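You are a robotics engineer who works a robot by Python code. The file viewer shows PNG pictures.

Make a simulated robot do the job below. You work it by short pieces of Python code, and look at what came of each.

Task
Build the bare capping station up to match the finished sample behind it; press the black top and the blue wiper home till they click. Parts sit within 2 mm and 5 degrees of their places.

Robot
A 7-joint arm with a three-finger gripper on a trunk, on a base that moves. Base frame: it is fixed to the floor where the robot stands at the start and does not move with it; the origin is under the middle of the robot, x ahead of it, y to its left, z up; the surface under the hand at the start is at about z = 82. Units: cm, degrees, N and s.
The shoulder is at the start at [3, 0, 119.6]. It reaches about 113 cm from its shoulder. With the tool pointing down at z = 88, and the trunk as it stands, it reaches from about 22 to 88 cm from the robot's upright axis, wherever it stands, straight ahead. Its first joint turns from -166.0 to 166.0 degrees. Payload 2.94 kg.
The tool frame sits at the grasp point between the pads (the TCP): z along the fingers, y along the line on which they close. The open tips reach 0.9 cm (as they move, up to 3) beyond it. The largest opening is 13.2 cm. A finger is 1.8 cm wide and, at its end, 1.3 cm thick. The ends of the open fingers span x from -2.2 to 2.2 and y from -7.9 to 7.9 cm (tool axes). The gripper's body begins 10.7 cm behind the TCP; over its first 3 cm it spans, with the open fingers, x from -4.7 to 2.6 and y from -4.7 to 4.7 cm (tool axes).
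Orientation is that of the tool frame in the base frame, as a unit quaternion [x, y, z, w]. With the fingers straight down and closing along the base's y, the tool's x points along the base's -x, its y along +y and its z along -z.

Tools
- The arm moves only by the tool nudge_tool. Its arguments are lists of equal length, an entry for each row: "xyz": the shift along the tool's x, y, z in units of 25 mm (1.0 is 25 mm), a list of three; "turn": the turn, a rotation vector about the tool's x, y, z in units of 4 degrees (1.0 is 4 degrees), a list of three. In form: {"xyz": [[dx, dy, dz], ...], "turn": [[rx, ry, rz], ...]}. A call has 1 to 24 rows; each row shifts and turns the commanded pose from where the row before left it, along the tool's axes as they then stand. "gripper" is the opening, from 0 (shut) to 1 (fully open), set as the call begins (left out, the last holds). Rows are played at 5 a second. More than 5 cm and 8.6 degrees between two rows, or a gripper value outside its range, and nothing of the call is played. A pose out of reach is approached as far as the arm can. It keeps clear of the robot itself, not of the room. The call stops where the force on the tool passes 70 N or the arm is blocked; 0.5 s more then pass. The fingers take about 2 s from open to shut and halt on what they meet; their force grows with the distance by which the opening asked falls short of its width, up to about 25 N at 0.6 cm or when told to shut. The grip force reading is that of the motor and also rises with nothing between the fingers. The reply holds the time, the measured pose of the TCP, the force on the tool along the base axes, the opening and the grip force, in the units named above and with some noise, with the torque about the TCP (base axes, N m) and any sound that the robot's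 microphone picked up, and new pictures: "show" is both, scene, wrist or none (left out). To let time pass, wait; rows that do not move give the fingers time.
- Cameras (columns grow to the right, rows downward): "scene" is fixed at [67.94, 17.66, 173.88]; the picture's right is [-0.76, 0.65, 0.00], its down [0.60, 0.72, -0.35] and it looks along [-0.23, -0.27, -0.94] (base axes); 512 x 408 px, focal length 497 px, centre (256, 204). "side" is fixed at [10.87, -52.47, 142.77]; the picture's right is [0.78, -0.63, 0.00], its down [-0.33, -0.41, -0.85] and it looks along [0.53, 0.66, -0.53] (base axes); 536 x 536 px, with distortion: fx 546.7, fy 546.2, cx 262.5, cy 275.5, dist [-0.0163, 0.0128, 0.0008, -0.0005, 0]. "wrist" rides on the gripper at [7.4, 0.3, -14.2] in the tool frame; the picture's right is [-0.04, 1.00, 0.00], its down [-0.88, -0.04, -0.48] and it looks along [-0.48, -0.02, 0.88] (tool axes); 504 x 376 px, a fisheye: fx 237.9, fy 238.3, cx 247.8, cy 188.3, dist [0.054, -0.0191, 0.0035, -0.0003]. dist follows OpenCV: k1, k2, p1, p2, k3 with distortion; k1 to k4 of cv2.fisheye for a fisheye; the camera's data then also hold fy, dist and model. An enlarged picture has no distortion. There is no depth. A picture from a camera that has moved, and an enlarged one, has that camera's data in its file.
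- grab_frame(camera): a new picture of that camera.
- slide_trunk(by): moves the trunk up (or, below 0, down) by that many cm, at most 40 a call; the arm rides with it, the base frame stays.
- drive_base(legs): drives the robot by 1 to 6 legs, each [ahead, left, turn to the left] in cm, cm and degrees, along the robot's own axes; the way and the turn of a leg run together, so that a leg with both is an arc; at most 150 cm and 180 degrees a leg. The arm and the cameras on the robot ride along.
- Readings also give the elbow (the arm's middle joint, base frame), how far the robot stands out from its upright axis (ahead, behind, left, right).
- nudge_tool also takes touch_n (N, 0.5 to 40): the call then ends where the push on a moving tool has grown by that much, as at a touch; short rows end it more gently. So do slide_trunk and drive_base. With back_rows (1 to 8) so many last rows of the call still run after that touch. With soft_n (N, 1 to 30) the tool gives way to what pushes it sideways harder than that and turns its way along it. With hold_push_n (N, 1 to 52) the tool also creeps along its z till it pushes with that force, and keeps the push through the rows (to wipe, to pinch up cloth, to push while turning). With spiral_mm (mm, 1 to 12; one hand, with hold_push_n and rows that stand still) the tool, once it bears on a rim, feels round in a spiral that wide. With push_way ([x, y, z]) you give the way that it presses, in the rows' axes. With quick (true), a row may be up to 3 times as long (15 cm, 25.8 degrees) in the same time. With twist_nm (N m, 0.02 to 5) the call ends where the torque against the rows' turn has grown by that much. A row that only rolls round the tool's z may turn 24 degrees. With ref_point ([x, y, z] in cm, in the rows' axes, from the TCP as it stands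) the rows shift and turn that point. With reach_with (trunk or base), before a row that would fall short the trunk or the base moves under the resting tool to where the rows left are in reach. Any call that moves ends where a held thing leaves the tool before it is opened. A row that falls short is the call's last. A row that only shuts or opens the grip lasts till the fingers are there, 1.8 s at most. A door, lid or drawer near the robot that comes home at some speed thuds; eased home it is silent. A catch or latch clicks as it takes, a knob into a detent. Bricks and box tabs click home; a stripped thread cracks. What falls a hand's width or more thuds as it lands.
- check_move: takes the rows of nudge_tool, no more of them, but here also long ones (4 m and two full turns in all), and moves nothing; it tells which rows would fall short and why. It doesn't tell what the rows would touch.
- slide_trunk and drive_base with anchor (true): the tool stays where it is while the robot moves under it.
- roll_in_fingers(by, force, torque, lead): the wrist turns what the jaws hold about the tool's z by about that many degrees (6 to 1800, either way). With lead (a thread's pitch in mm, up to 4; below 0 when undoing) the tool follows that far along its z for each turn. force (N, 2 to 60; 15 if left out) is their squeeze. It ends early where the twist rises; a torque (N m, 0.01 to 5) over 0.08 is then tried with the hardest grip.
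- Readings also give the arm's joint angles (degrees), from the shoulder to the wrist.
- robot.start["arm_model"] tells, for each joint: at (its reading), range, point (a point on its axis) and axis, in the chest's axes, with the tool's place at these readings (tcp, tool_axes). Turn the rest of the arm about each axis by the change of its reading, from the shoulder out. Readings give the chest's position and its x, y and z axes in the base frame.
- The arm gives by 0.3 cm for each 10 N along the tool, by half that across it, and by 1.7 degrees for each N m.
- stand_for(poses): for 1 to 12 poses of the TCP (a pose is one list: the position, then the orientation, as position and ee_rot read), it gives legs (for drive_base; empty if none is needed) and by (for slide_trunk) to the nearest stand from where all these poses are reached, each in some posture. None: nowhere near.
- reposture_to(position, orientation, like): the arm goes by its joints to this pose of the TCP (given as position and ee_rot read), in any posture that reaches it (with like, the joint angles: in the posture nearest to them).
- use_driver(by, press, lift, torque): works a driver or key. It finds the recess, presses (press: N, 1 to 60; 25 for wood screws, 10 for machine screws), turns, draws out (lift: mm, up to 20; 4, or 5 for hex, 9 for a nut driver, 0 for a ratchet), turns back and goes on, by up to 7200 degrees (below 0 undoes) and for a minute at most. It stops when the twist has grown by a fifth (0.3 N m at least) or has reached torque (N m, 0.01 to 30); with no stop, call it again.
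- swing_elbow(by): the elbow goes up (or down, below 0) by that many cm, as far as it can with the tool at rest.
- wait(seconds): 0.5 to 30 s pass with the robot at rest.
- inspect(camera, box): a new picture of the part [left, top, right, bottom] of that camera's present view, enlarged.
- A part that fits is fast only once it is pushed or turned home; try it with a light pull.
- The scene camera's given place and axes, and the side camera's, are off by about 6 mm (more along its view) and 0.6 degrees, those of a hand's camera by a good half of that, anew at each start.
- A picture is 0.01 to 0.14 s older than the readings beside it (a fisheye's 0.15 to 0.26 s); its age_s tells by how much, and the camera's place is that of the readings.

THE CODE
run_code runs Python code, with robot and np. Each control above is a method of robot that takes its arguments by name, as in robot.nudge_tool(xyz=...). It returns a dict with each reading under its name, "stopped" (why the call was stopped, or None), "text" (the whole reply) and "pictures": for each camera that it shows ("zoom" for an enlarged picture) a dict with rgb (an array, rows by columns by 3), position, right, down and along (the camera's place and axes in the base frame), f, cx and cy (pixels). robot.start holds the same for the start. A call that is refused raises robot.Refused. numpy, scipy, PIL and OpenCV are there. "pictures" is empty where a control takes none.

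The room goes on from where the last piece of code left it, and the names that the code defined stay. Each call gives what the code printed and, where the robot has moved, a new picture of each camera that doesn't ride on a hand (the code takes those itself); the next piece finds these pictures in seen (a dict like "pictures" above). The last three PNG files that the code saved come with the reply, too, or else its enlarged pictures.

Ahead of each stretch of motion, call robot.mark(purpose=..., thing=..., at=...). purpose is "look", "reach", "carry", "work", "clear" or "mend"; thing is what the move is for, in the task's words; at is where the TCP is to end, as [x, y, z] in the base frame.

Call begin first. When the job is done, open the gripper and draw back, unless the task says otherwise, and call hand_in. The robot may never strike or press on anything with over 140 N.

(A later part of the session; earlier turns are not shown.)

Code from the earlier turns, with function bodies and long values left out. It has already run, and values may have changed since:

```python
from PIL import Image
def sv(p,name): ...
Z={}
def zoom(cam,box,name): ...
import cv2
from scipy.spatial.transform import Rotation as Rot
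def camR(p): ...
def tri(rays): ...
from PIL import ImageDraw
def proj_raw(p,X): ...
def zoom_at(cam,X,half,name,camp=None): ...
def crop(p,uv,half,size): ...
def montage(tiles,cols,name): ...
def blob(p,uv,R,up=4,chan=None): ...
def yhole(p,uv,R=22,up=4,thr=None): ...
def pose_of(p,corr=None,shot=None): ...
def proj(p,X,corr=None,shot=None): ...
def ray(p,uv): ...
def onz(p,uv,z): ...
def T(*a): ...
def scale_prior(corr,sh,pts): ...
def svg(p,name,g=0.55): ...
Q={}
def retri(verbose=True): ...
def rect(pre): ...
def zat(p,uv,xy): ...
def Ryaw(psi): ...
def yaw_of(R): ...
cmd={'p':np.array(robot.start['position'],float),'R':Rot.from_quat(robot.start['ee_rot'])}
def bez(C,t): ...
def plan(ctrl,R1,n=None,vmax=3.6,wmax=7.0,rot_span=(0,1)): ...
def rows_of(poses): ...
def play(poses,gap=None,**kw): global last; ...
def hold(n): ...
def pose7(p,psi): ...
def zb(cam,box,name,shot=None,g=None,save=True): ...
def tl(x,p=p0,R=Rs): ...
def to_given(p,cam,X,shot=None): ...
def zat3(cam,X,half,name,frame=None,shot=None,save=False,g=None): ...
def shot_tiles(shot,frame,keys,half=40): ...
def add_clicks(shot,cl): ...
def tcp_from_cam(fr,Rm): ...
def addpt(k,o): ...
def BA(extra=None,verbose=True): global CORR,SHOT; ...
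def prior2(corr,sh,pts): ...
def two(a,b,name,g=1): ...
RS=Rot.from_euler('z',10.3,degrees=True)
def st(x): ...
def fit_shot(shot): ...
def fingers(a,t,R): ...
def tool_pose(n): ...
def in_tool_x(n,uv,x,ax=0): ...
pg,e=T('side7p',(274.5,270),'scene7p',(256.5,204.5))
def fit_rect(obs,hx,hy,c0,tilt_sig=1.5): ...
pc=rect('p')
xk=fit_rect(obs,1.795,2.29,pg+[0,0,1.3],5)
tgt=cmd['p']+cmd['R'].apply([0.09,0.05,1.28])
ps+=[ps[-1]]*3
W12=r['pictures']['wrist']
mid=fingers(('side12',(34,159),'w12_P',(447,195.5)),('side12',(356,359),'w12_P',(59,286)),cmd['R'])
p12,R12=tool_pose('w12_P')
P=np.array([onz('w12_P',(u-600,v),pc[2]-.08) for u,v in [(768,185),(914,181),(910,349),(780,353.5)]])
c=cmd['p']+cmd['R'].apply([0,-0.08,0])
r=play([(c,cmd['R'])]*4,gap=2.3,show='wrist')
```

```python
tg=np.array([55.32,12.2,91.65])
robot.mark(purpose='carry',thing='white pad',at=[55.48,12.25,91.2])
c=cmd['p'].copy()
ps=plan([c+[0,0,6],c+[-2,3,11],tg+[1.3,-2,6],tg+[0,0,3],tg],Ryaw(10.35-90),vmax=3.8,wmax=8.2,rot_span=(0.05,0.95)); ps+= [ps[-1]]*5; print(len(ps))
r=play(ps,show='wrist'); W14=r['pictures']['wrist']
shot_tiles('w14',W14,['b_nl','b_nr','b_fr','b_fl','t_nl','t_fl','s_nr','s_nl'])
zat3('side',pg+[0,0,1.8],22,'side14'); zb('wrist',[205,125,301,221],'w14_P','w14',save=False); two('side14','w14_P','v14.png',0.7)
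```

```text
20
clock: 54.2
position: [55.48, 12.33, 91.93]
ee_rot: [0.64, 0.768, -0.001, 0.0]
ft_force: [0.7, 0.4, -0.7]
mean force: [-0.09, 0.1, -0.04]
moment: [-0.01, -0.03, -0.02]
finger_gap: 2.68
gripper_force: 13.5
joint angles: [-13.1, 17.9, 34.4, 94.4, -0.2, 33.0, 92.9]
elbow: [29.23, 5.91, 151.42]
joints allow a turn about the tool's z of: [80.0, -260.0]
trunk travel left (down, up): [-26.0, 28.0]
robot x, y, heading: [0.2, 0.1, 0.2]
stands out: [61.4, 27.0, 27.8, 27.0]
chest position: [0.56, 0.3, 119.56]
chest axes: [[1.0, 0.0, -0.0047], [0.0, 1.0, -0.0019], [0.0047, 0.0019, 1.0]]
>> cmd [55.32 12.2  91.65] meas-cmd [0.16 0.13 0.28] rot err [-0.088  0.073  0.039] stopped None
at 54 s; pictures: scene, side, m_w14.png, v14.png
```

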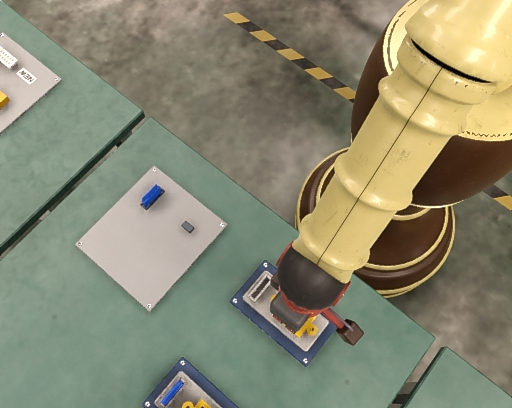

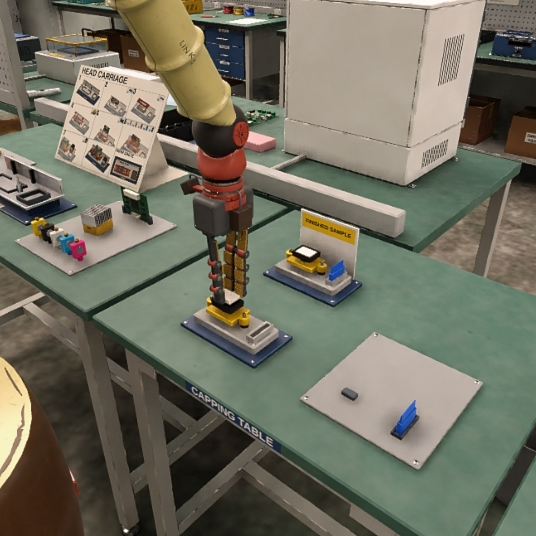

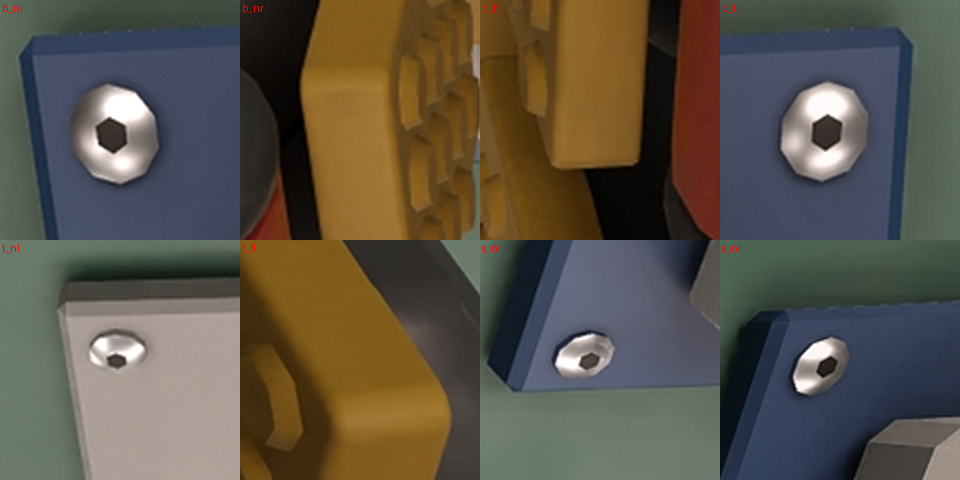

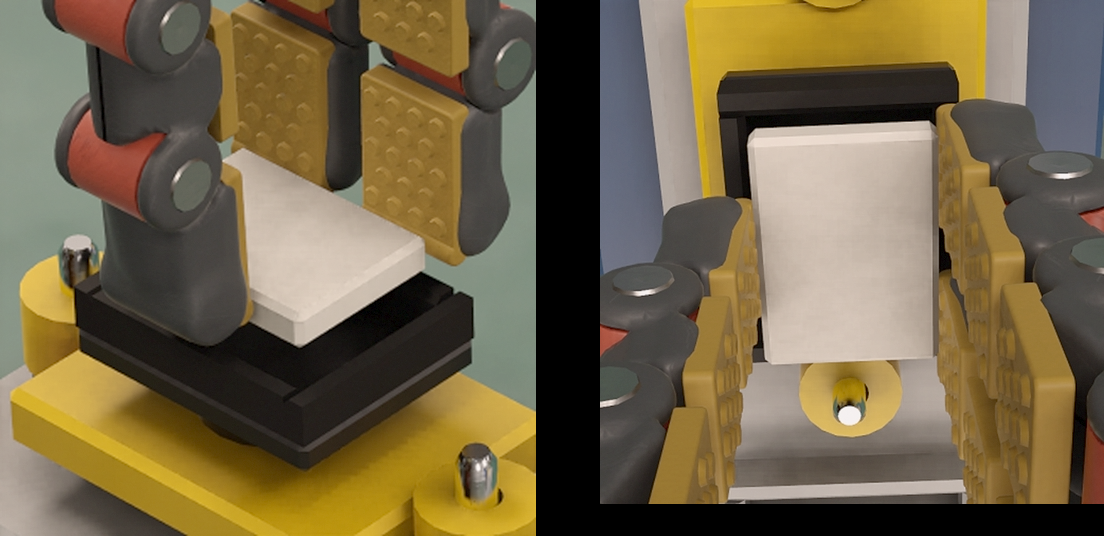

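```python
add_clicks('w14',[(112,135),None,None,(826,132),(117,360),None,(589,361),(826,367)]); fit_shot('w14')
print('pinR check',proj('w14_P',Q['pinR']),(248.5,415.5),'black corners',proj('w14_P',[xk[:3]+RS.apply([s*1.795,2.29,0]) for s in(-1,1)]),(117,97),(360,86))
obs=[('side14',(-1,-1,0),(299,313)),('side14',(1,-1,0),(417,236)),('side14',(1,1,0),(244,149)),
     ('w14_P',(-1,1,0),(156,147)),('w14_P',(1,1,0),(332,140)),('w14_P',(1,-1,0),(333,357)),('w14_P',(-1,-1,0),(172,363))]
xp=fit_rect(obs,1.255,1.76,pg+[0,0,2.4],3); print('err',RS.inv().apply(xp[:3]-xk[:3]),xp[5]-xk[5])
def overlay(n,polys,g=.7,up=2):
    a=(255*(np.asarray(Z[n]['rgb']).astype(float)/255)**g).astype(np.uint8); im=Image.fromarray(a).resize((a.shape[1]*up,a.shape[0]*up),Image.BICUBIC); d=ImageDraw.Draw(im)
    for P,col in polys:
        uv=(proj(n,P)+.5)*up-.5; d.line([tuple(x) for x in uv]+[tuple(uv[0])],fill=col)
    return im
def rpoly(x,hx,hy,dz=0):
    R=RS*Rot.from_rotvec(np.radians(x[3:])); return np.array([x[:3]+R.apply([a*hx,b*hy,dz]) for a,b in[(-1,-1),(1,-1),(1,1),(-1,1)]])
polys=[(rpoly(xp,1.35,1.85,-.09),(255,0,0)),(rpoly(xp,1.35,1.85,-.51),(0,0,255)),(rpoly(xk,1.8,2.3),(0,255,0))]
A=overlay('side14',polys).crop((120,240,980,960)); B=overlay('w14_P',polys).crop((180,100,800,820))
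im=Image.new('RGB',(1480,720)); im.paste(A,(0,0)); im.paste(B,(860,0)); im.save('o14.png')
```

```text
w14 [ 0.065  0.131  0.063 -0.019 -0.053 -0.077] res px [ 0.006 -0.352 -0.048  0.299  0.265  0.075 -0.225  0.195  0.036 -0.211]
pinR check [[248.755 414.058]] (248.5, 415.5) black corners [[116.39   92.389]
 [360.672  82.051]] (117, 97) (360, 86)
fit [55.529 12.317 89.658 -0.364 -0.275 -0.   ] station [ 0.083  1.815 89.658] res [-0.048 -0.383  3.443  0.066 -0.247 -0.499 -1.401 -0.743  0.298 -0.78  -0.302 -0.028 -1.276 -0.433]
err [0.044 0.044 1.055] -0.20923247756935717
at 54 s; pictures: o14.png
```

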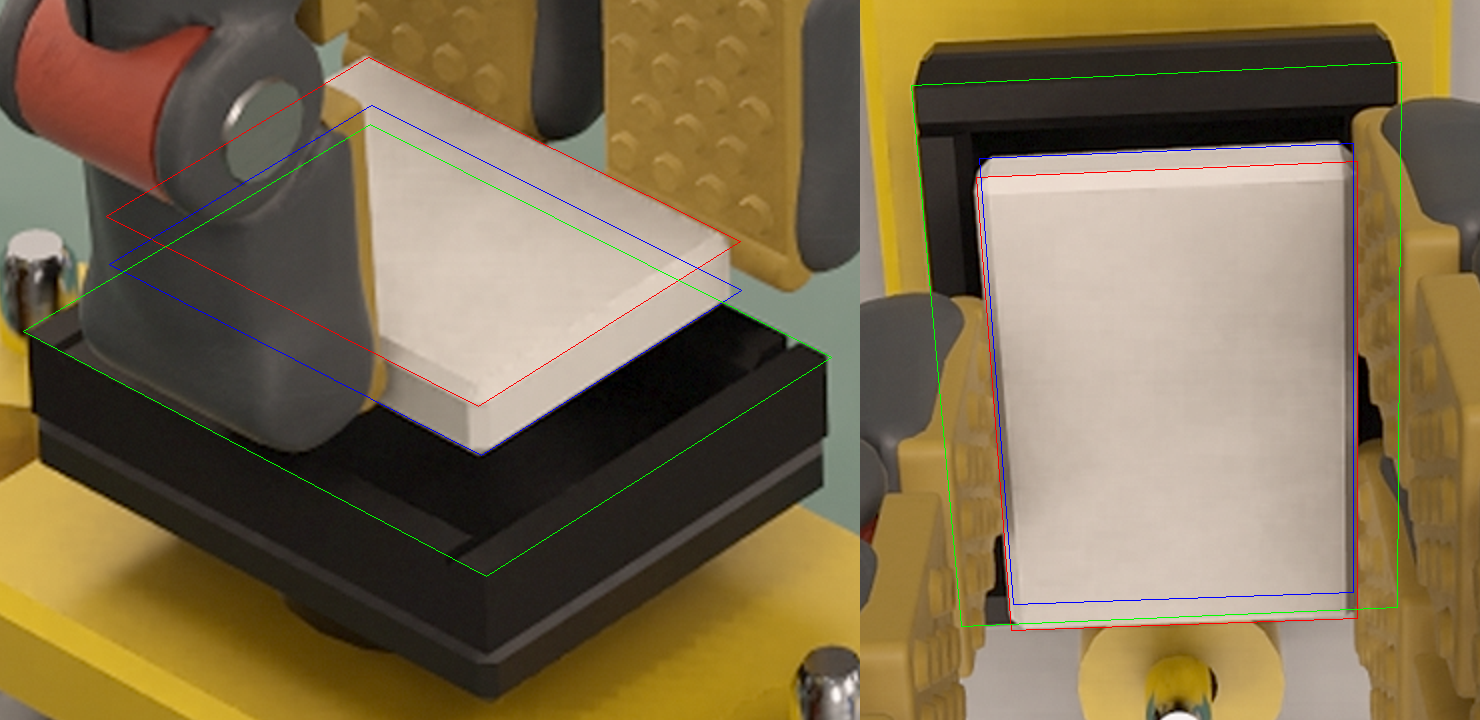

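```python
c=cmd['p'].copy(); dl=RS.apply([-0.055,-0.04,0]); Rr=Ryaw(10.45-90)
ps=[(c+dl*f+[0,0,-z],Rr) for f,z in [(0.7,.12),(1,.3),(1,.48),(1,.62),(1,.72)]]; ps+=[ps[-1]]*3
r=play(ps,touch_n=3,show='wrist')
zat3('side',pg+[0,0,1.8],22,'side15'); zb('wrist',[205,125,301,221],'w15_P','w15',save=False); two('side15','w15_P','v15.png',0.55)
```

```text
clock: 56.0
position: [55.57, 12.13, 91.25]
ee_rot: [0.64, 0.768, -0.001, 0.0]
ft_force: [-0.8, 0.6, 0.5]
moment: [-0.02, 0.01, 0.04]
finger_gap: 2.68
gripper_force: 13.9
joint angles: [-13.0, 18.4, 34.7, 94.1, -0.2, 32.5, 92.8]
elbow: [30.01, 6.21, 151.1]
joints allow a turn about the tool's z of: [80.0, -260.0]
trunk travel left (down, up): [-26.0, 28.0]
robot x, y, heading: [0.2, 0.1, 0.2]
stands out: [61.5, 27.0, 27.8, 27.0]
chest position: [0.57, 0.29, 119.55]
chest axes: [[1.0, -0.0001, -0.0047], [0.0, 1.0, -0.0019], [0.0047, 0.0019, 1.0]]
stopped in row 6: the force on the tool changed by as much as was asked; the commanded pose now lies on the row's line, as far along as the tool got
>> cmd [55.273 12.151 90.93 ] meas-cmd [ 0.297 -0.021  0.32 ] rot err [-0.088  0.073 -0.061] stopped stopped in row 6: the force on the tool changed by as much as was asked; the commanded pose now lies on the row's line, as far along as the tool got
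at 56 s; pictures: scene, side, v15.png
```

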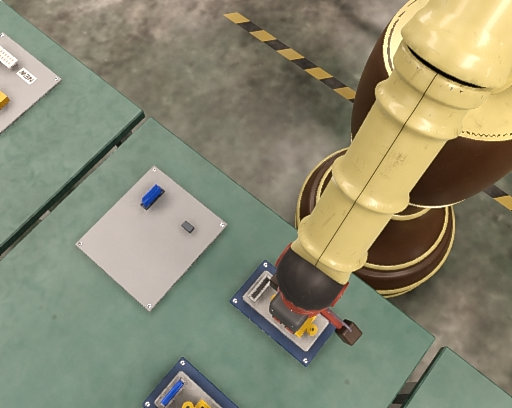

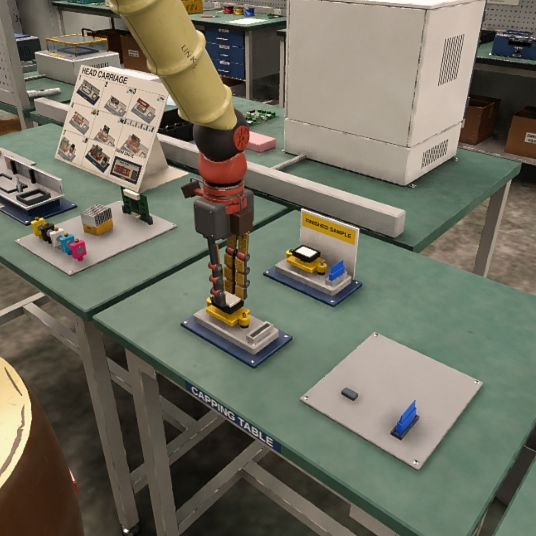

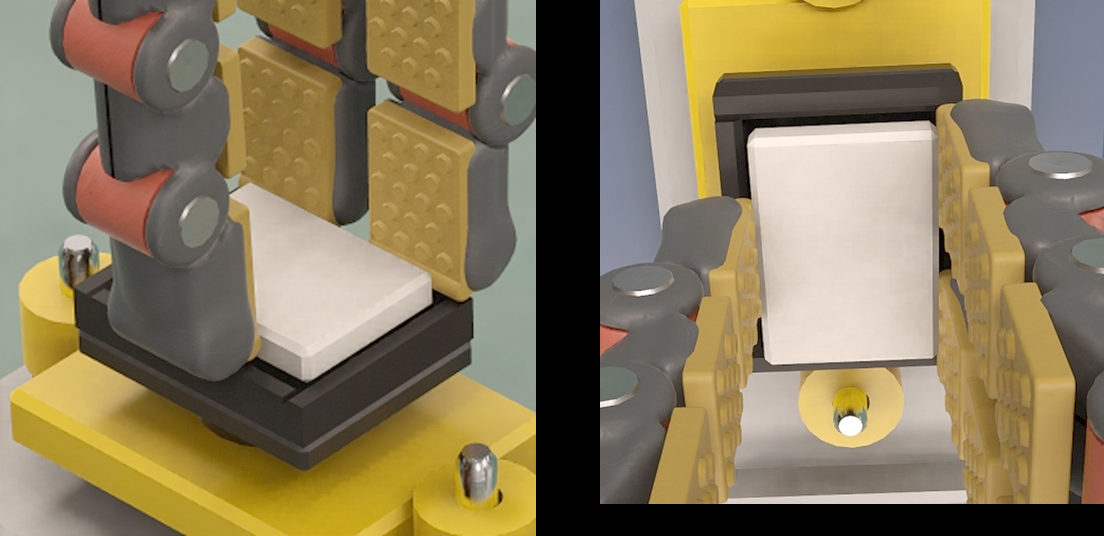

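```python
W15=r['pictures']['wrist']
shot_tiles('w15',W15,['b_nl','b_fl','t_nl','s_nr','s_nl'])
zat3('side',xk[:3]+RS.apply([0,-1.8,0]),14,'side15b',save=True,g=.5);
```

```text
at 56 s; pictures: m_w15.png, side15b.png
```

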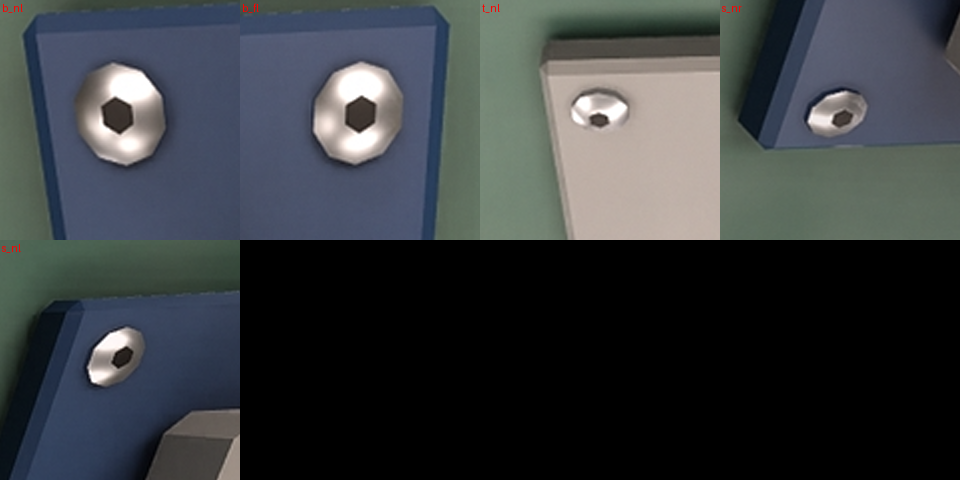

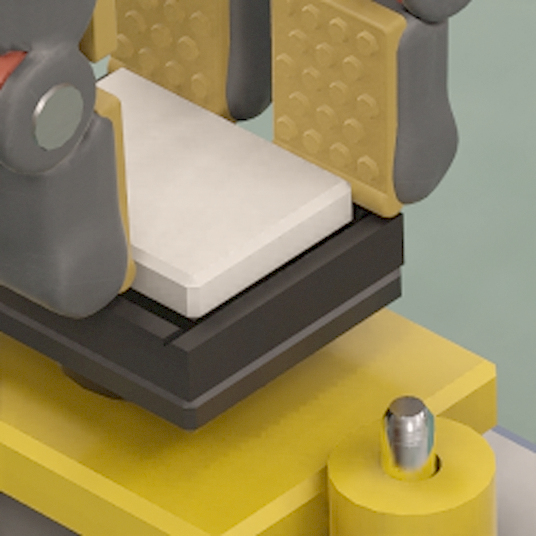

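```python
add_clicks('w15',[(118,115),(360,115),(599,120),(842,119),(122,357)]); fit_shot('w15')
def shift(a,b,box):
    A=np.asarray(Z[a]['rgb']).astype(np.float32).mean(2); B=np.asarray(Z[b]['rgb']).astype(np.float32).mean(2)
    l,t,r_,bt=box; m=cv2.matchTemplate(cv2.resize(B,None,fx=4,fy=4),cv2.resize(A[t:bt,l:r_],None,fx=4,fy=4),cv2.TM_CCOEFF_NORMED); _,v,_,loc=cv2.minMaxLoc(m); return np.array(loc)/4-[l,t],v
s1,v=shift('side14','side15',(365,70,500,200)); s2,v2=shift('side14','side15',(100,100,235,270)); print(s1,v,s2,v2)
s=(s1+s2)/2
obs2=[(n.replace('14','15'),k,np.array(uv)+(s if n[0]=='s' else 0)) for n,k,uv in obs]
xp2=fit_rect(obs2,1.255,1.76,pg+[0,0,2.4],3); print('err',RS.inv().apply(xp2[:3]-xk[:3]),xp2[5]-xk[5])
print('black moved',shift('side14','side15',(200,410,480,480)))
```

```text
w15 [ 0.01  -0.043 -0.037 -0.002 -0.019 -0.006] res px [ 0.03  -0.195 -0.035  0.221  0.174  0.038 -0.216  0.167  0.05  -0.261]
[ 6.75 35.5 ] 0.9927568435668945 [ 8. 36.] 0.9206991195678711
fit [55.541 12.178 89.108 -0.453 -0.096 -0.018] station [ 0.069  1.676 89.108] res [ 0.203 -0.341  3.362  0.14  -0.032 -0.678 -1.503 -0.898  0.29  -1.036 -0.342 -0.003 -1.436 -0.25 ]
err [ 0.031 -0.095  0.505] -0.22749437581770257
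black moved (array([0.  , 0.25]), 0.9981418251991272)
at 56 s; pictures: none, as the robot has not moved
```

```python
cmd['p'][2]=91.0
c=cmd['p'].copy(); dl=RS.apply([-0.025,0.085,0]); Rr=cmd['R']
ps=[(c+dl*f+[0,0,-z],Rr) for f,z in [(0.6,.02),(1,.08),(1,.15)]]; ps+=[ps[-1]]*3
r=play(ps,touch_n=6,show='wrist')
zat3('side',pg+[0,0,1.8],22,'side16'); zb('wrist',[205,125,301,221],'w16_P','w16',save=False); two('side16','w16_P','v16.png',0.55)
s1,v=shift('side15','side16',(375,105,505,235)); print(s1,v); s3,v=shift('w15_P','w16_P',(190,375,310,455)); print(s3,v)
def J(n,X): return np.array([(proj(n,X+e*.01)-proj(n,X))[0]/.01 for e in np.eye(3)]).T
A=np.vstack([J('side15',xp2[:3]+RS.apply([1.4,-1.3,1])),-J('w15_P',Q['pinR']-[0,0,.5])]); d=np.linalg.lstsq(A,np.r_[s1,s3],rcond=None)[0]
print('moved',RS.inv().apply(d),'err',RS.inv().apply(xp2[:3]+d-xk[:3]))
```

```text
clock: 57.4
position: [55.42, 12.29, 91.22]
ee_rot: [0.64, 0.768, 0.0, 0.001]
ft_force: [-0.4, 0.7, 1.3]
mean force: [0.02, 1.06, 1.79]
moment: [0.04, -0.03, 0.0]
finger_gap: 2.68
gripper_force: 13.7
joint angles: [-13.0, 18.4, 34.7, 94.2, 0.0, 32.4, 92.7]
elbow: [30.01, 6.21, 151.1]
joints allow a turn about the tool's z of: [80.0, -260.0]
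trunk travel left (down, up): [-26.0, 28.0]
robot x, y, heading: [0.2, 0.1, 0.2]
stands out: [61.4, 27.0, 27.8, 27.0]
chest position: [0.55, 0.31, 119.56]
chest axes: [[1.0, 0.0, -0.0046], [0.0, 1.0, -0.002], [0.0046, 0.002, 1.0]]
>> cmd [55.233 12.23  90.85 ] meas-cmd [0.187 0.06  0.37 ] rot err [-0.073 -0.088 -0.061] stopped None
[-5.25  2.75] 0.9916594624519348
[1.25 6.  ] 0.9955882430076599
moved [-0.021  0.083 -0.072] err [ 0.01  -0.012  0.432]
at 57 s; pictures: scene, side, v16.png
```

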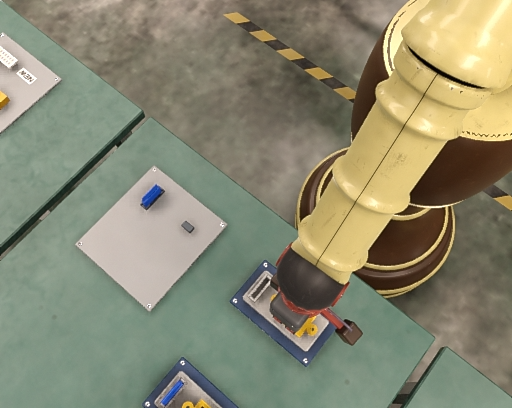

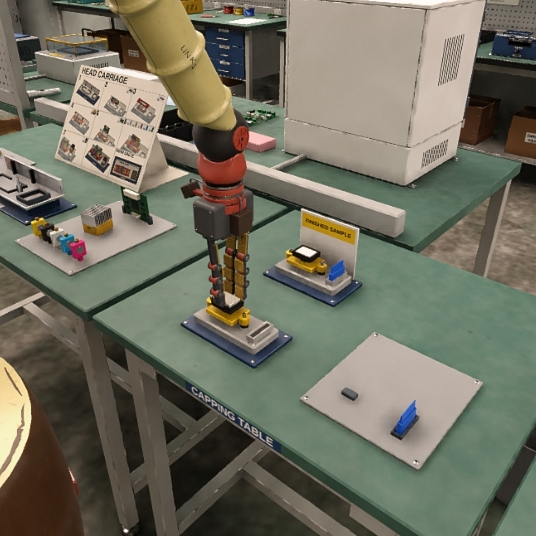

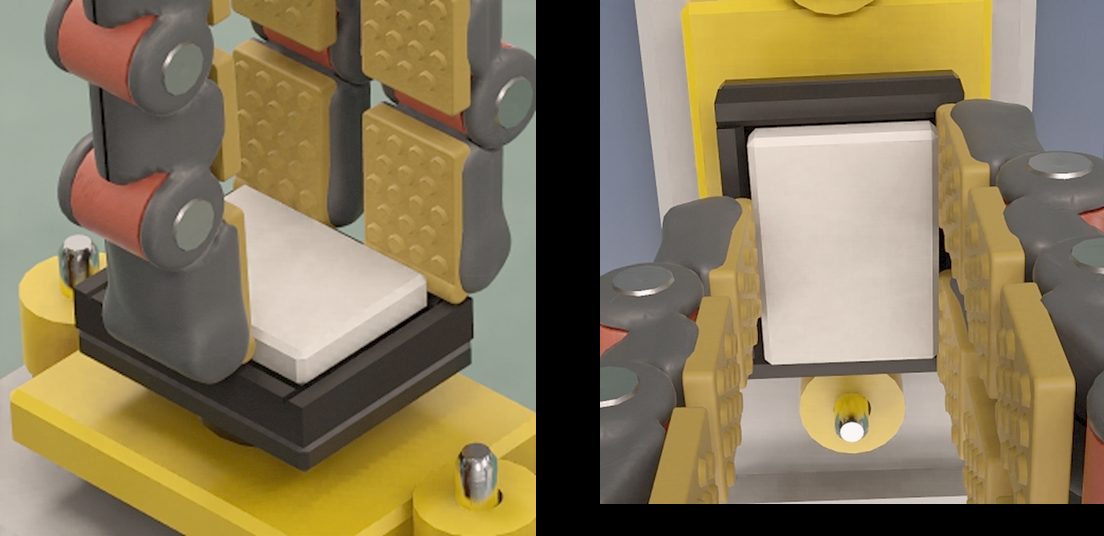

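```python
c=cmd['p'].copy(); Rr=cmd['R']
robot.mark(purpose='clear',thing='white pad',at=list(c+[0.2,0.05,2.3]))
r=play([(c+[0,0,.03],Rr)]*4+[(c+[0,0,z],Rr) for z in (.3,.9,1.5,2.0)],gap=3.3,show='wrist')
zat3('side',pg+[0,0,1.8],22,'side17'); zb('wrist',[205,110,301,206],'w17_P','w17',save=False); two('side17','w17_P','v17.png',0.6)
```

```text
clock: 59.9
position: [55.5, 12.25, 93.13]
ee_rot: [0.64, 0.768, -0.001, 0.0]
ft_force: [-0.5, 0.8, -0.5]
moment: [-0.01, -0.03, 0.0]
finger_gap: 3.22
gripper_force: 0.1
joint angles: [-13.1, 16.8, 33.9, 94.7, -0.1, 34.3, 92.8]
elbow: [28.51, 5.89, 152.13]
joints allow a turn about the tool's z of: [80.0, -260.0]
trunk travel left (down, up): [-26.0, 28.0]
robot x, y, heading: [0.2, 0.1, 0.2]
stands out: [61.4, 27.0, 27.8, 27.0]
chest position: [0.55, 0.3, 119.56]
chest axes: [[1.0, 0.0, -0.0046], [0.0, 1.0, -0.0019], [0.0046, 0.0019, 1.0]]
>> cmd [55.233 12.23  92.85 ] meas-cmd [0.267 0.02  0.28 ] rot err [-0.088  0.073 -0.061] stopped None
at 60 s; pictures: scene, side, v17.png
```

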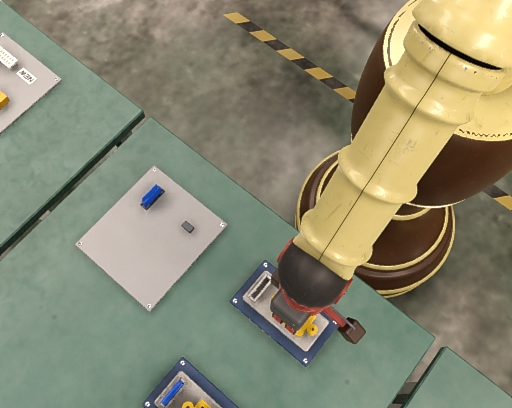

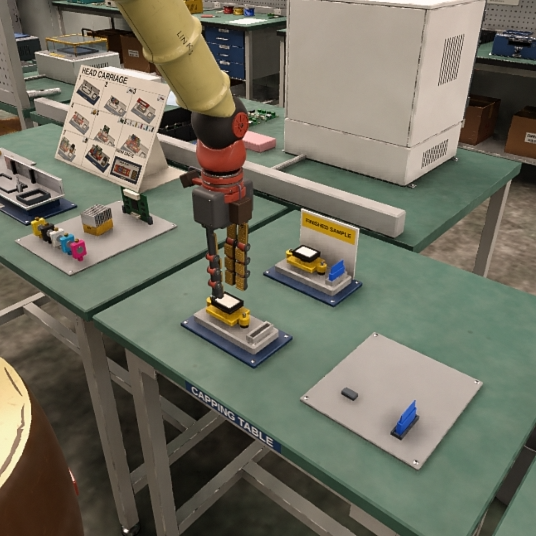

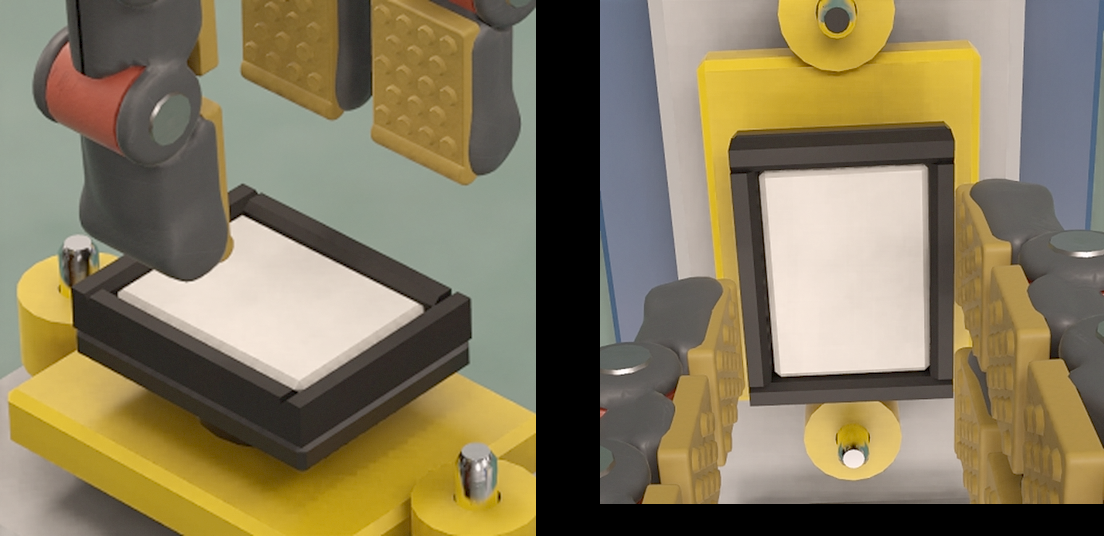

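```python
wc=(Q['wn']+Q['wf'])/2
zat3('side',wc+[0,0,-2],26,'side17w'); zat3('scene',wc+[0,0,-2],22,'scene17w')
def bluepix(n):
    a=np.asarray(Z[n]['rgb']).astype(float); m=(a[...,2]>a[...,0]*2)&(a[...,2]>70); y,x=np.nonzero(m); return onz(n,(x.mean(),y.mean()),85)
dd=[bluepix('side17w')-bluepix('side_W'),bluepix('scene17w')-bluepix('scene_W')]; print(wc,dd)
print('body top',T('side_W',(224,334),'wrist_W',(226,211)),T('side_W',(183,311),'wrist_W',(247,207)))
if np.abs(dd).max()<0.15:
    tg=np.array([wc[0]-0.17,wc[1]+0.05,89.7])
    robot.mark(purpose='reach',thing='blue wiper',at=[wc[0],wc[1],86.7])
    c=cmd['p'].copy()
    ps=plan([c+[0.3,-2,3.5],tg+[-1,4,8],tg+[0,0,3.5],tg],Ryaw(10.3),vmax=3.8,wmax=8.2,rot_span=(0.01,0.97)); ps+=[ps[-1]]*3; print(len(ps))
    r=play(ps,gap=2.2,show='wrist'); W18=r['pictures']['wrist']
    shot_tiles('w18',W18,['t_nl','t_nr','t_fr','t_fl','b_nr','b_fr','s_nr'])
    zat3('side',wc+[0,0,0.5],34,'side18'); zb('wrist',[195,105,310,220],'w18_W','w18',save=False); two('side18','w18_W','v18.png',.8)
```

```text
[ 61.352 -22.996  86.679] [array([ 0.002, -0.006,  0.   ]), array([-0.001, -0.003,  0.   ])]
body top (array([ 59.288, -23.666,  85.264]), array([0.039, 0.039])) (array([ 59.141, -23.09 ,  85.332]), array([0.023, 0.023]))
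21
clock: 64.9
position: [61.36, -22.79, 90.02]
ee_rot: [-0.087, 0.996, -0.002, 0.001]
ft_force: [0.1, -1.0, -0.6]
mean force: [-0.02, -0.14, -0.06]
moment: [-0.01, -0.01, -0.01]
finger_gap: 2.22
gripper_force: 0.1
joint angles: [21.4, 29.8, 30.3, 80.5, -0.3, 38.9, -31.3]
elbow: [33.07, -12.04, 146.76]
joints allow a turn about the tool's z of: [200.0, -140.0]
trunk travel left (down, up): [-26.0, 28.0]
robot x, y, heading: [0.2, 0.1, 0.2]
stands out: [67.7, 27.0, 27.3, 28.5]
chest position: [0.62, -0.11, 119.49]
chest axes: [[1.0, 0.0, -0.0052], [0.0, 1.0, 0.0009], [0.0052, -0.0009, 1.0]]
>> cmd [ 61.182 -22.946  89.7  ] meas-cmd [0.178 0.156 0.32 ] rot err [-0.218 -0.135 -0.316] stopped None
at 65 s; pictures: scene, side, m_w18.png, v18.png
```

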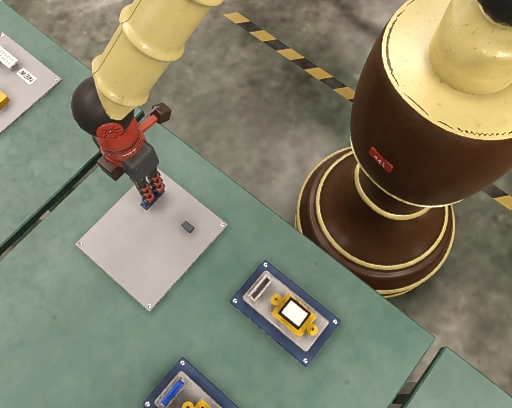

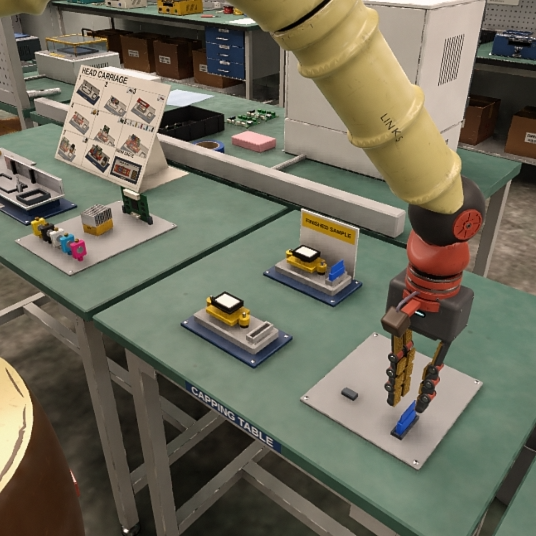

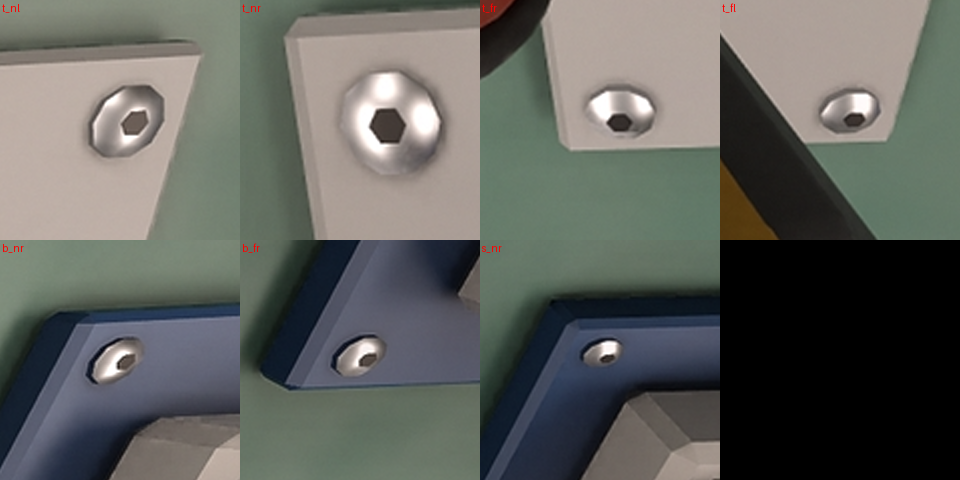

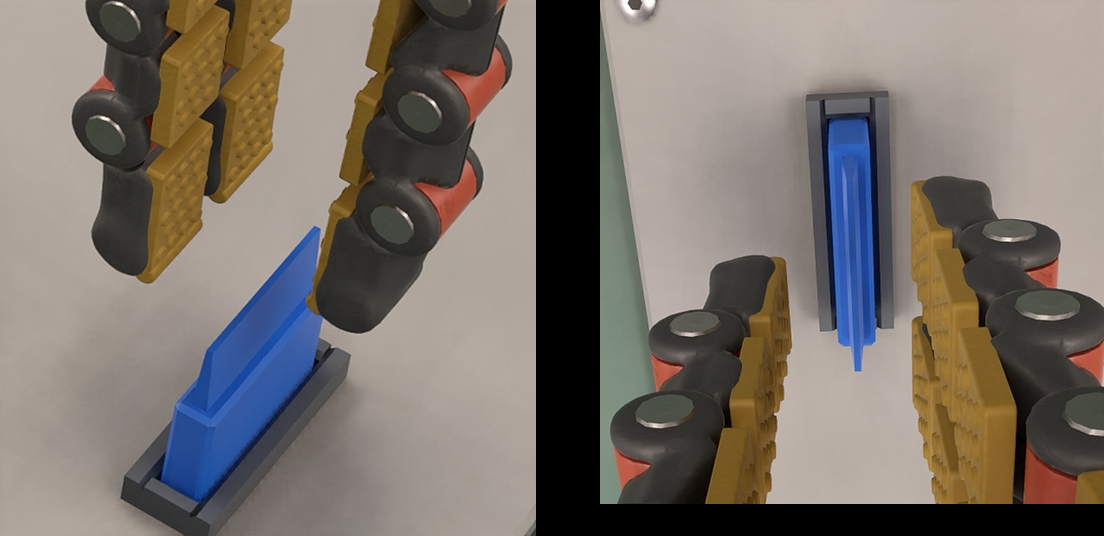

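```python
add_clicks('w18',[(135,123),(388,125),(620,122),(854,120),(126,361),(368,360),(607,358)]); fit_shot('w18')
mid=fingers(('side18',(104,136),'w18_W',(409,229.5)),('side18',(392,227),'w18_W',(94,321)),cmd['R'])
e=tl(wc,mid,cmd['R']); print('wiper in tool',e, T('side18',(209,350),'w18_W',(252,176)),T('side18',(317,229),'w18_W',(258,370)))
dz=(mid[2]-2.87+0.1)-84.25; print('dz',dz)
assert abs(e[0])<0.3 and abs(e[1])<0.3 and 2.9<dz<3.6
tgt=cmd['p']+cmd['R'].apply([e[0],e[1]-0.05,dz])
r=play(plan([tgt],cmd['R'],n=6),touch_n=4)
if not r['stopped']:
    r=play(hold(4),gap=0.0,show='wrist')
    zat3('side',wc+[0,0,-1],30,'side19'); zb('wrist',[195,120,310,235],'w19_W','w19',save=False); two('side19','w19_W','v19.png',.8)
```

```text
w18 [ 0.003 -0.254  0.028  0.104  0.047 -0.023] res px [ 0.03   0.192 -0.078 -0.02  -0.126 -0.105  0.207 -0.173  0.114 -0.124 -0.394  0.234  0.339  0.024]
caps [ 58.569 -21.126  90.636] [ 60.648 -25.569  90.646] [0.064 0.064] [0.021 0.021] mid [ 61.271 -23.045  90.641] mid-cmd [ 0.089 -0.099  0.941] A-T [1.251 4.743 0.01 ]
wiper in tool [-0.088  0.034  3.962] (array([ 59.356, -23.335,  86.725]), array([0.026, 0.026])) (array([ 63.351, -22.628,  86.604]), array([0.002, 0.002]))
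dz 3.620811141717951
Traceback (most recent call last):
  File "code56", line 5, in <module>
    assert abs(e[0])<0.3 and abs(e[1])<0.3 and 2.9<dz<3.6
           ^^^^^^^^^^^^^^^^^^^^^^^^^^^^^^^^^^^^^^^^^^^^^^
AssertionError
at 65 s; pictures: none, as the robot has not moved
```

```python
tgt=cmd['p']+cmd['R'].apply([-0.05,-0.04,3.45])
r=play(plan([tgt],cmd['R'],n=6),touch_n=4)
if not r['stopped']:
    r=play(hold(4),gap=0.0,show='wrist')
    zat3('side',wc+[0,0,-1],30,'side19'); zb('wrist',[195,120,310,235],'w19_W','w19',save=False); two('side19','w19_W','v19.png',.8)
```

```text
clock: 66.9
position: [61.44, -22.9, 86.74]
ee_rot: [-0.087, 0.996, -0.003, 0.0]
ft_force: [0.6, -0.2, -0.4]
moment: [0.0, 0.03, 0.02]
finger_gap: 2.22
gripper_force: 0.1
joint angles: [21.5, 32.8, 31.3, 79.1, -0.2, 36.3, -31.4]
elbow: [34.89, -12.49, 144.36]
joints allow a turn about the tool's z of: [200.0, -140.0]
trunk travel left (down, up): [-26.0, 28.0]
robot x, y, heading: [0.2, 0.1, 0.2]
stands out: [67.8, 27.0, 27.2, 28.7]
chest position: [0.63, -0.12, 119.49]
chest axes: [[1.0, 0.0, -0.0054], [0.0, 1.0, 0.001], [0.0054, -0.001, 1.0]]
>> cmd [ 61.238 -22.976  86.25 ] meas-cmd [0.202 0.076 0.49 ] rot err [-0.342 -0.031 -0.316] stopped None
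clock: 68.4
position: [61.39, -22.86, 86.75]
ee_rot: [-0.087, 0.996, -0.002, 0.0]
ft_force: [0.1, 0.2, 0.9]
mean force: [-0.01, 0.01, 0.08]
moment: [0.01, 0.01, 0.04]
finger_gap: 0.75
gripper_force: 24.9
joint angles: [21.5, 32.8, 31.3, 79.1, -0.2, 36.4, -31.4]
elbow: [34.62, -12.46, 144.64]
joints allow a turn about the tool's z of: [200.0, -140.0]
trunk travel left (down, up): [-26.0, 28.0]
robot x, y, heading: [0.2, 0.1, 0.2]
stands out: [67.7, 27.0, 27.2, 28.6]
chest position: [0.63, -0.12, 119.49]
chest axes: [[1.0, 0.0, -0.0054], [0.0, 1.0, 0.001], [0.0054, -0.001, 1.0]]
>> cmd [ 61.238 -22.976  86.25 ] meas-cmd [0.152 0.116 0.5  ] rot err [-0.228 -0.021 -0.316] stopped None
at 68 s; pictures: scene, side, v19.png
```

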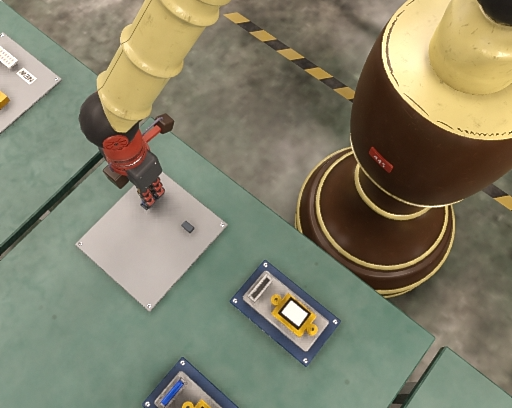

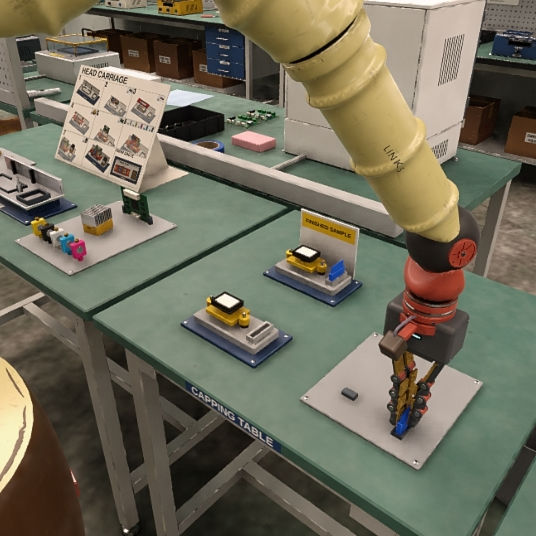

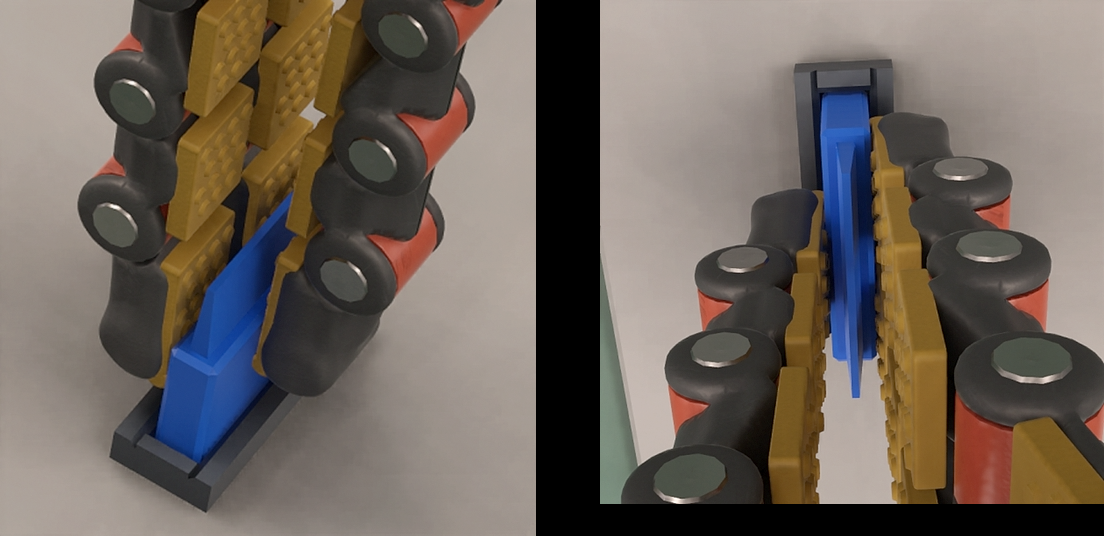

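```python
sl=rect('slot')
tg=np.array([sl[0]-0.19,sl[1]-0.05,90.1])
robot.mark(purpose='carry',thing='blue wiper',at=[sl[0],sl[1],88.8])
c=cmd['p'].copy()
ps=plan([c+[0,0,4],c+[0,0,7],c+[-.3,2,9],tg+[0.3,-2,6],tg+[0,0,3],tg],Ryaw(10.4),vmax=3.6); ps+= [ps[-1]]*5; print(len(ps),[p-c for p,_ in ps[:4]])
r=play(ps,show='wrist'); W20=r['pictures']['wrist']
shot_tiles('w20',W20,['b_nl','b_nr','b_fr','b_fl','t_nl','t_fl','s_nr','s_nl'])
zat3('side',sl+[0,0,1.8],26,'side20'); zb('wrist',[200,110,310,220],'w20_W','w20',save=False); two('side20','w20_W','v20.png',0.75)
```

```text
slot [56.804  4.821 85.903] L 5.2833648097176455 10.534826351850963 W 1.6643039674037161 10.413717093045008
21 [array([-0.   ,  0.   ,  0.332]), array([-0.002,  0.01 ,  1.317]), array([-0.025,  0.155,  2.906]), array([-0.171,  1.046,  4.83 ])]
clock: 73.3
position: [56.83, 4.68, 90.48]
ee_rot: [-0.092, 0.996, 0.0, 0.001]
ft_force: [-0.2, -0.5, 0.4]
mean force: [-0.06, 0.07, -0.22]
moment: [0.02, 0.04, -0.01]
finger_gap: 0.75
gripper_force: 24.9
joint angles: [-4.9, 18.9, 35.6, 93.2, 0.0, 31.8, -5.6]
elbow: [30.57, 2.71, 150.32]
joints allow a turn about the tool's z of: [170.0, -160.0]
trunk travel left (down, up): [-26.0, 28.0]
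robot x, y, heading: [0.2, 0.1, 0.2]
stands out: [62.3, 27.0, 27.7, 27.0]
chest position: [0.47, 0.08, 119.54]
chest axes: [[1.0, 0.0, -0.0048], [0.0, 1.0, -0.0013], [0.0048, 0.0013, 1.0]]
>> cmd [56.614  4.771 90.1  ] meas-cmd [ 0.216 -0.091  0.38 ] rot err [ 0.01  -0.114  0.155] stopped None
at 73 s; pictures: scene, side, m_w20.png, v20.png
```

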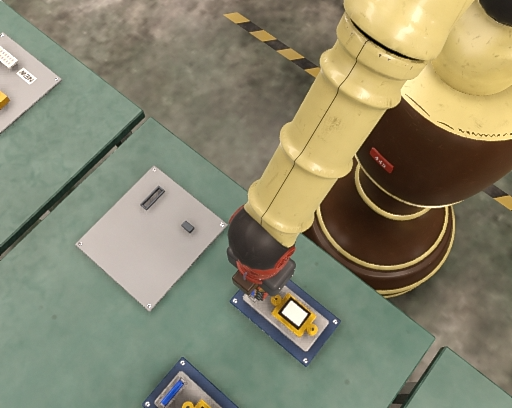

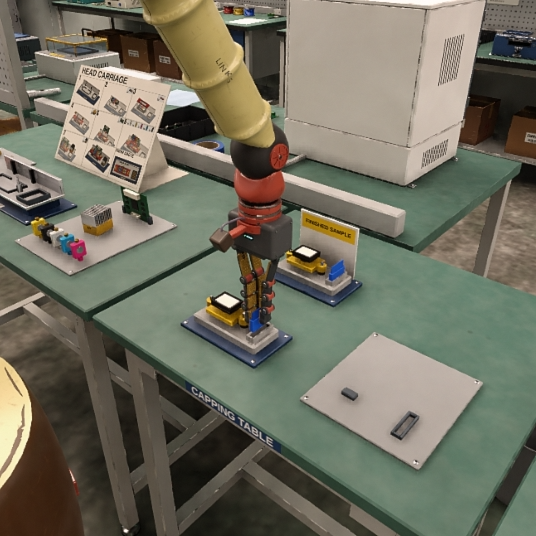

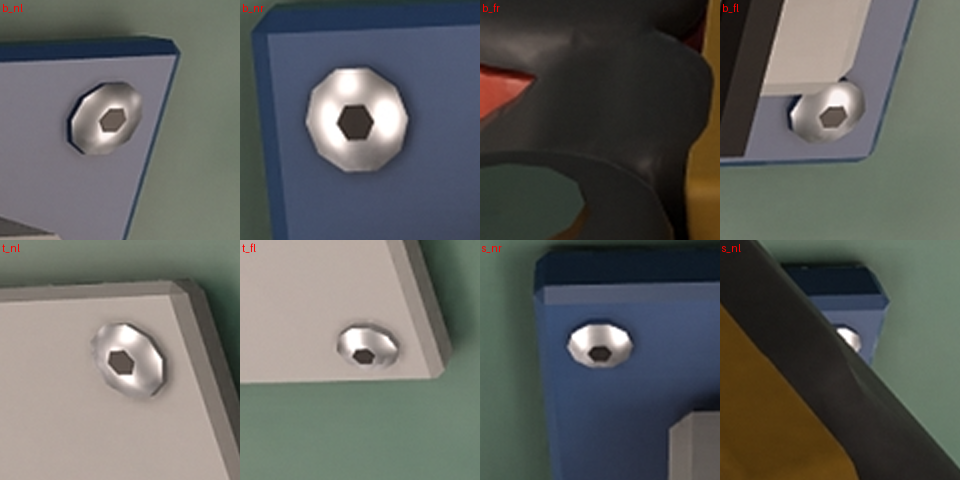

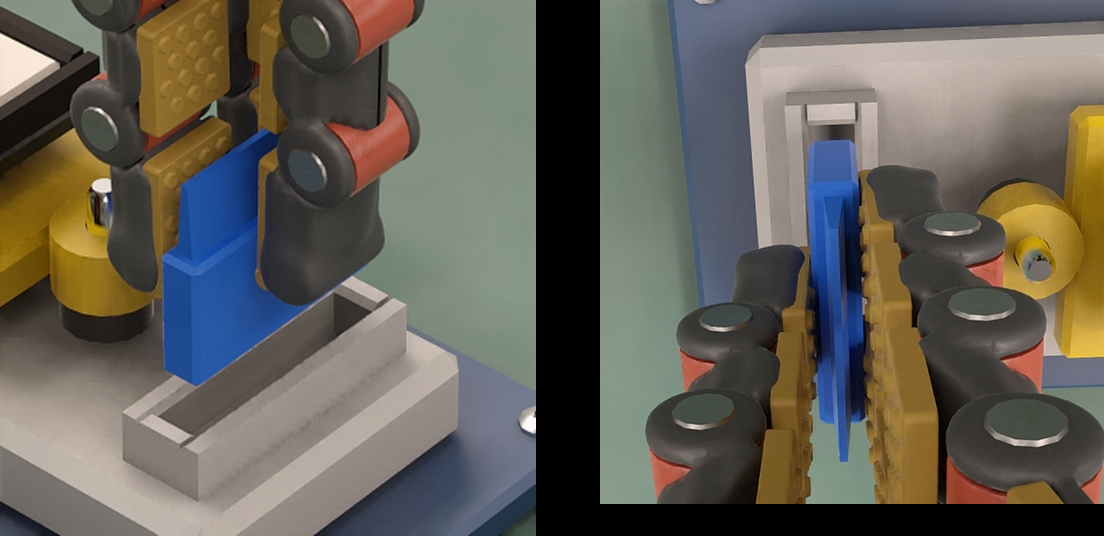

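```python
add_clicks('w20',[(112,120),(355,122),None,(833,117),(120,362),(364,356),(599,354),None]); fit_shot('w20')
a=T('side20',(184.5,183),'w20_W',(235,226)); b=T('side20',(268,130),'w20_W',(243.5,460)); print(a,b)
print(RS.inv().apply(a[0]-sl),RS.inv().apply(b[0]-sl))
obs=[('side20',(-1,0,0),(184.5,183)),('side20',(1,0,0),(269.5,130)),('w20_W',(-1,0,0),(235,226)),('w20_W',(1,0,0),(243.5,460)),
     ('w20_W',(-1.1,0,-3.7),(230.5,141)),('side20',(-1.075,-.35,-3.75),(196,384))]
xw=fit_rect(obs,2.0,1.0,sl+[0,0,4.6],2); print('err top',RS.inv().apply(xw[:3]-sl),'bottom',RS.inv().apply(rpoly(xw,2.2,.4,-3.8).mean(0)-sl))
xs=np.r_[sl,0,0,0]
polys=[(rpoly(xw,2.0,.07),(255,0,0)),(rpoly(xw,2.2,.4,-1.5),(255,0,0)),(rpoly(xw,2.2,.4,-3.7),(255,255,0)),(rpoly(xs,2.65,.85),(0,255,0))]
A=overlay('side20',polys).crop((200,200,860,1030)); B=overlay('w20_W',polys).crop((260,130,760,960))
im=Image.new('RGB',(1160,830)); im.paste(A,(0,0)); im.paste(B,(660,0)); im.save('o20.png')
```

```text
w20 [-0.071  0.039  0.063  0.011 -0.111 -0.081] res px [-0.002 -0.156  0.188 -0.025  0.145 -0.113  0.104  0.457 -0.454 -0.205 -0.139  0.023]
(array([54.792,  4.434, 90.569]), array([0.052, 0.052])) (array([57.964,  5.29 , 90.34 ]), array([0.756, 0.756]))
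[-2.049 -0.021  4.666] [1.226 0.254 4.436]
fit [56.725  5.069 90.221 -1.423  5.206  7.091] station [-0.037 -5.53  90.221] res [ -2.945   7.732  50.723 -40.143   0.533   1.451  29.073 -18.537  -5.932 -19.016  -8.182  16.796]
err top [-0.034  0.258  4.318] bottom [-0.372  0.143  0.535]
at 73 s; pictures: o20.png
```

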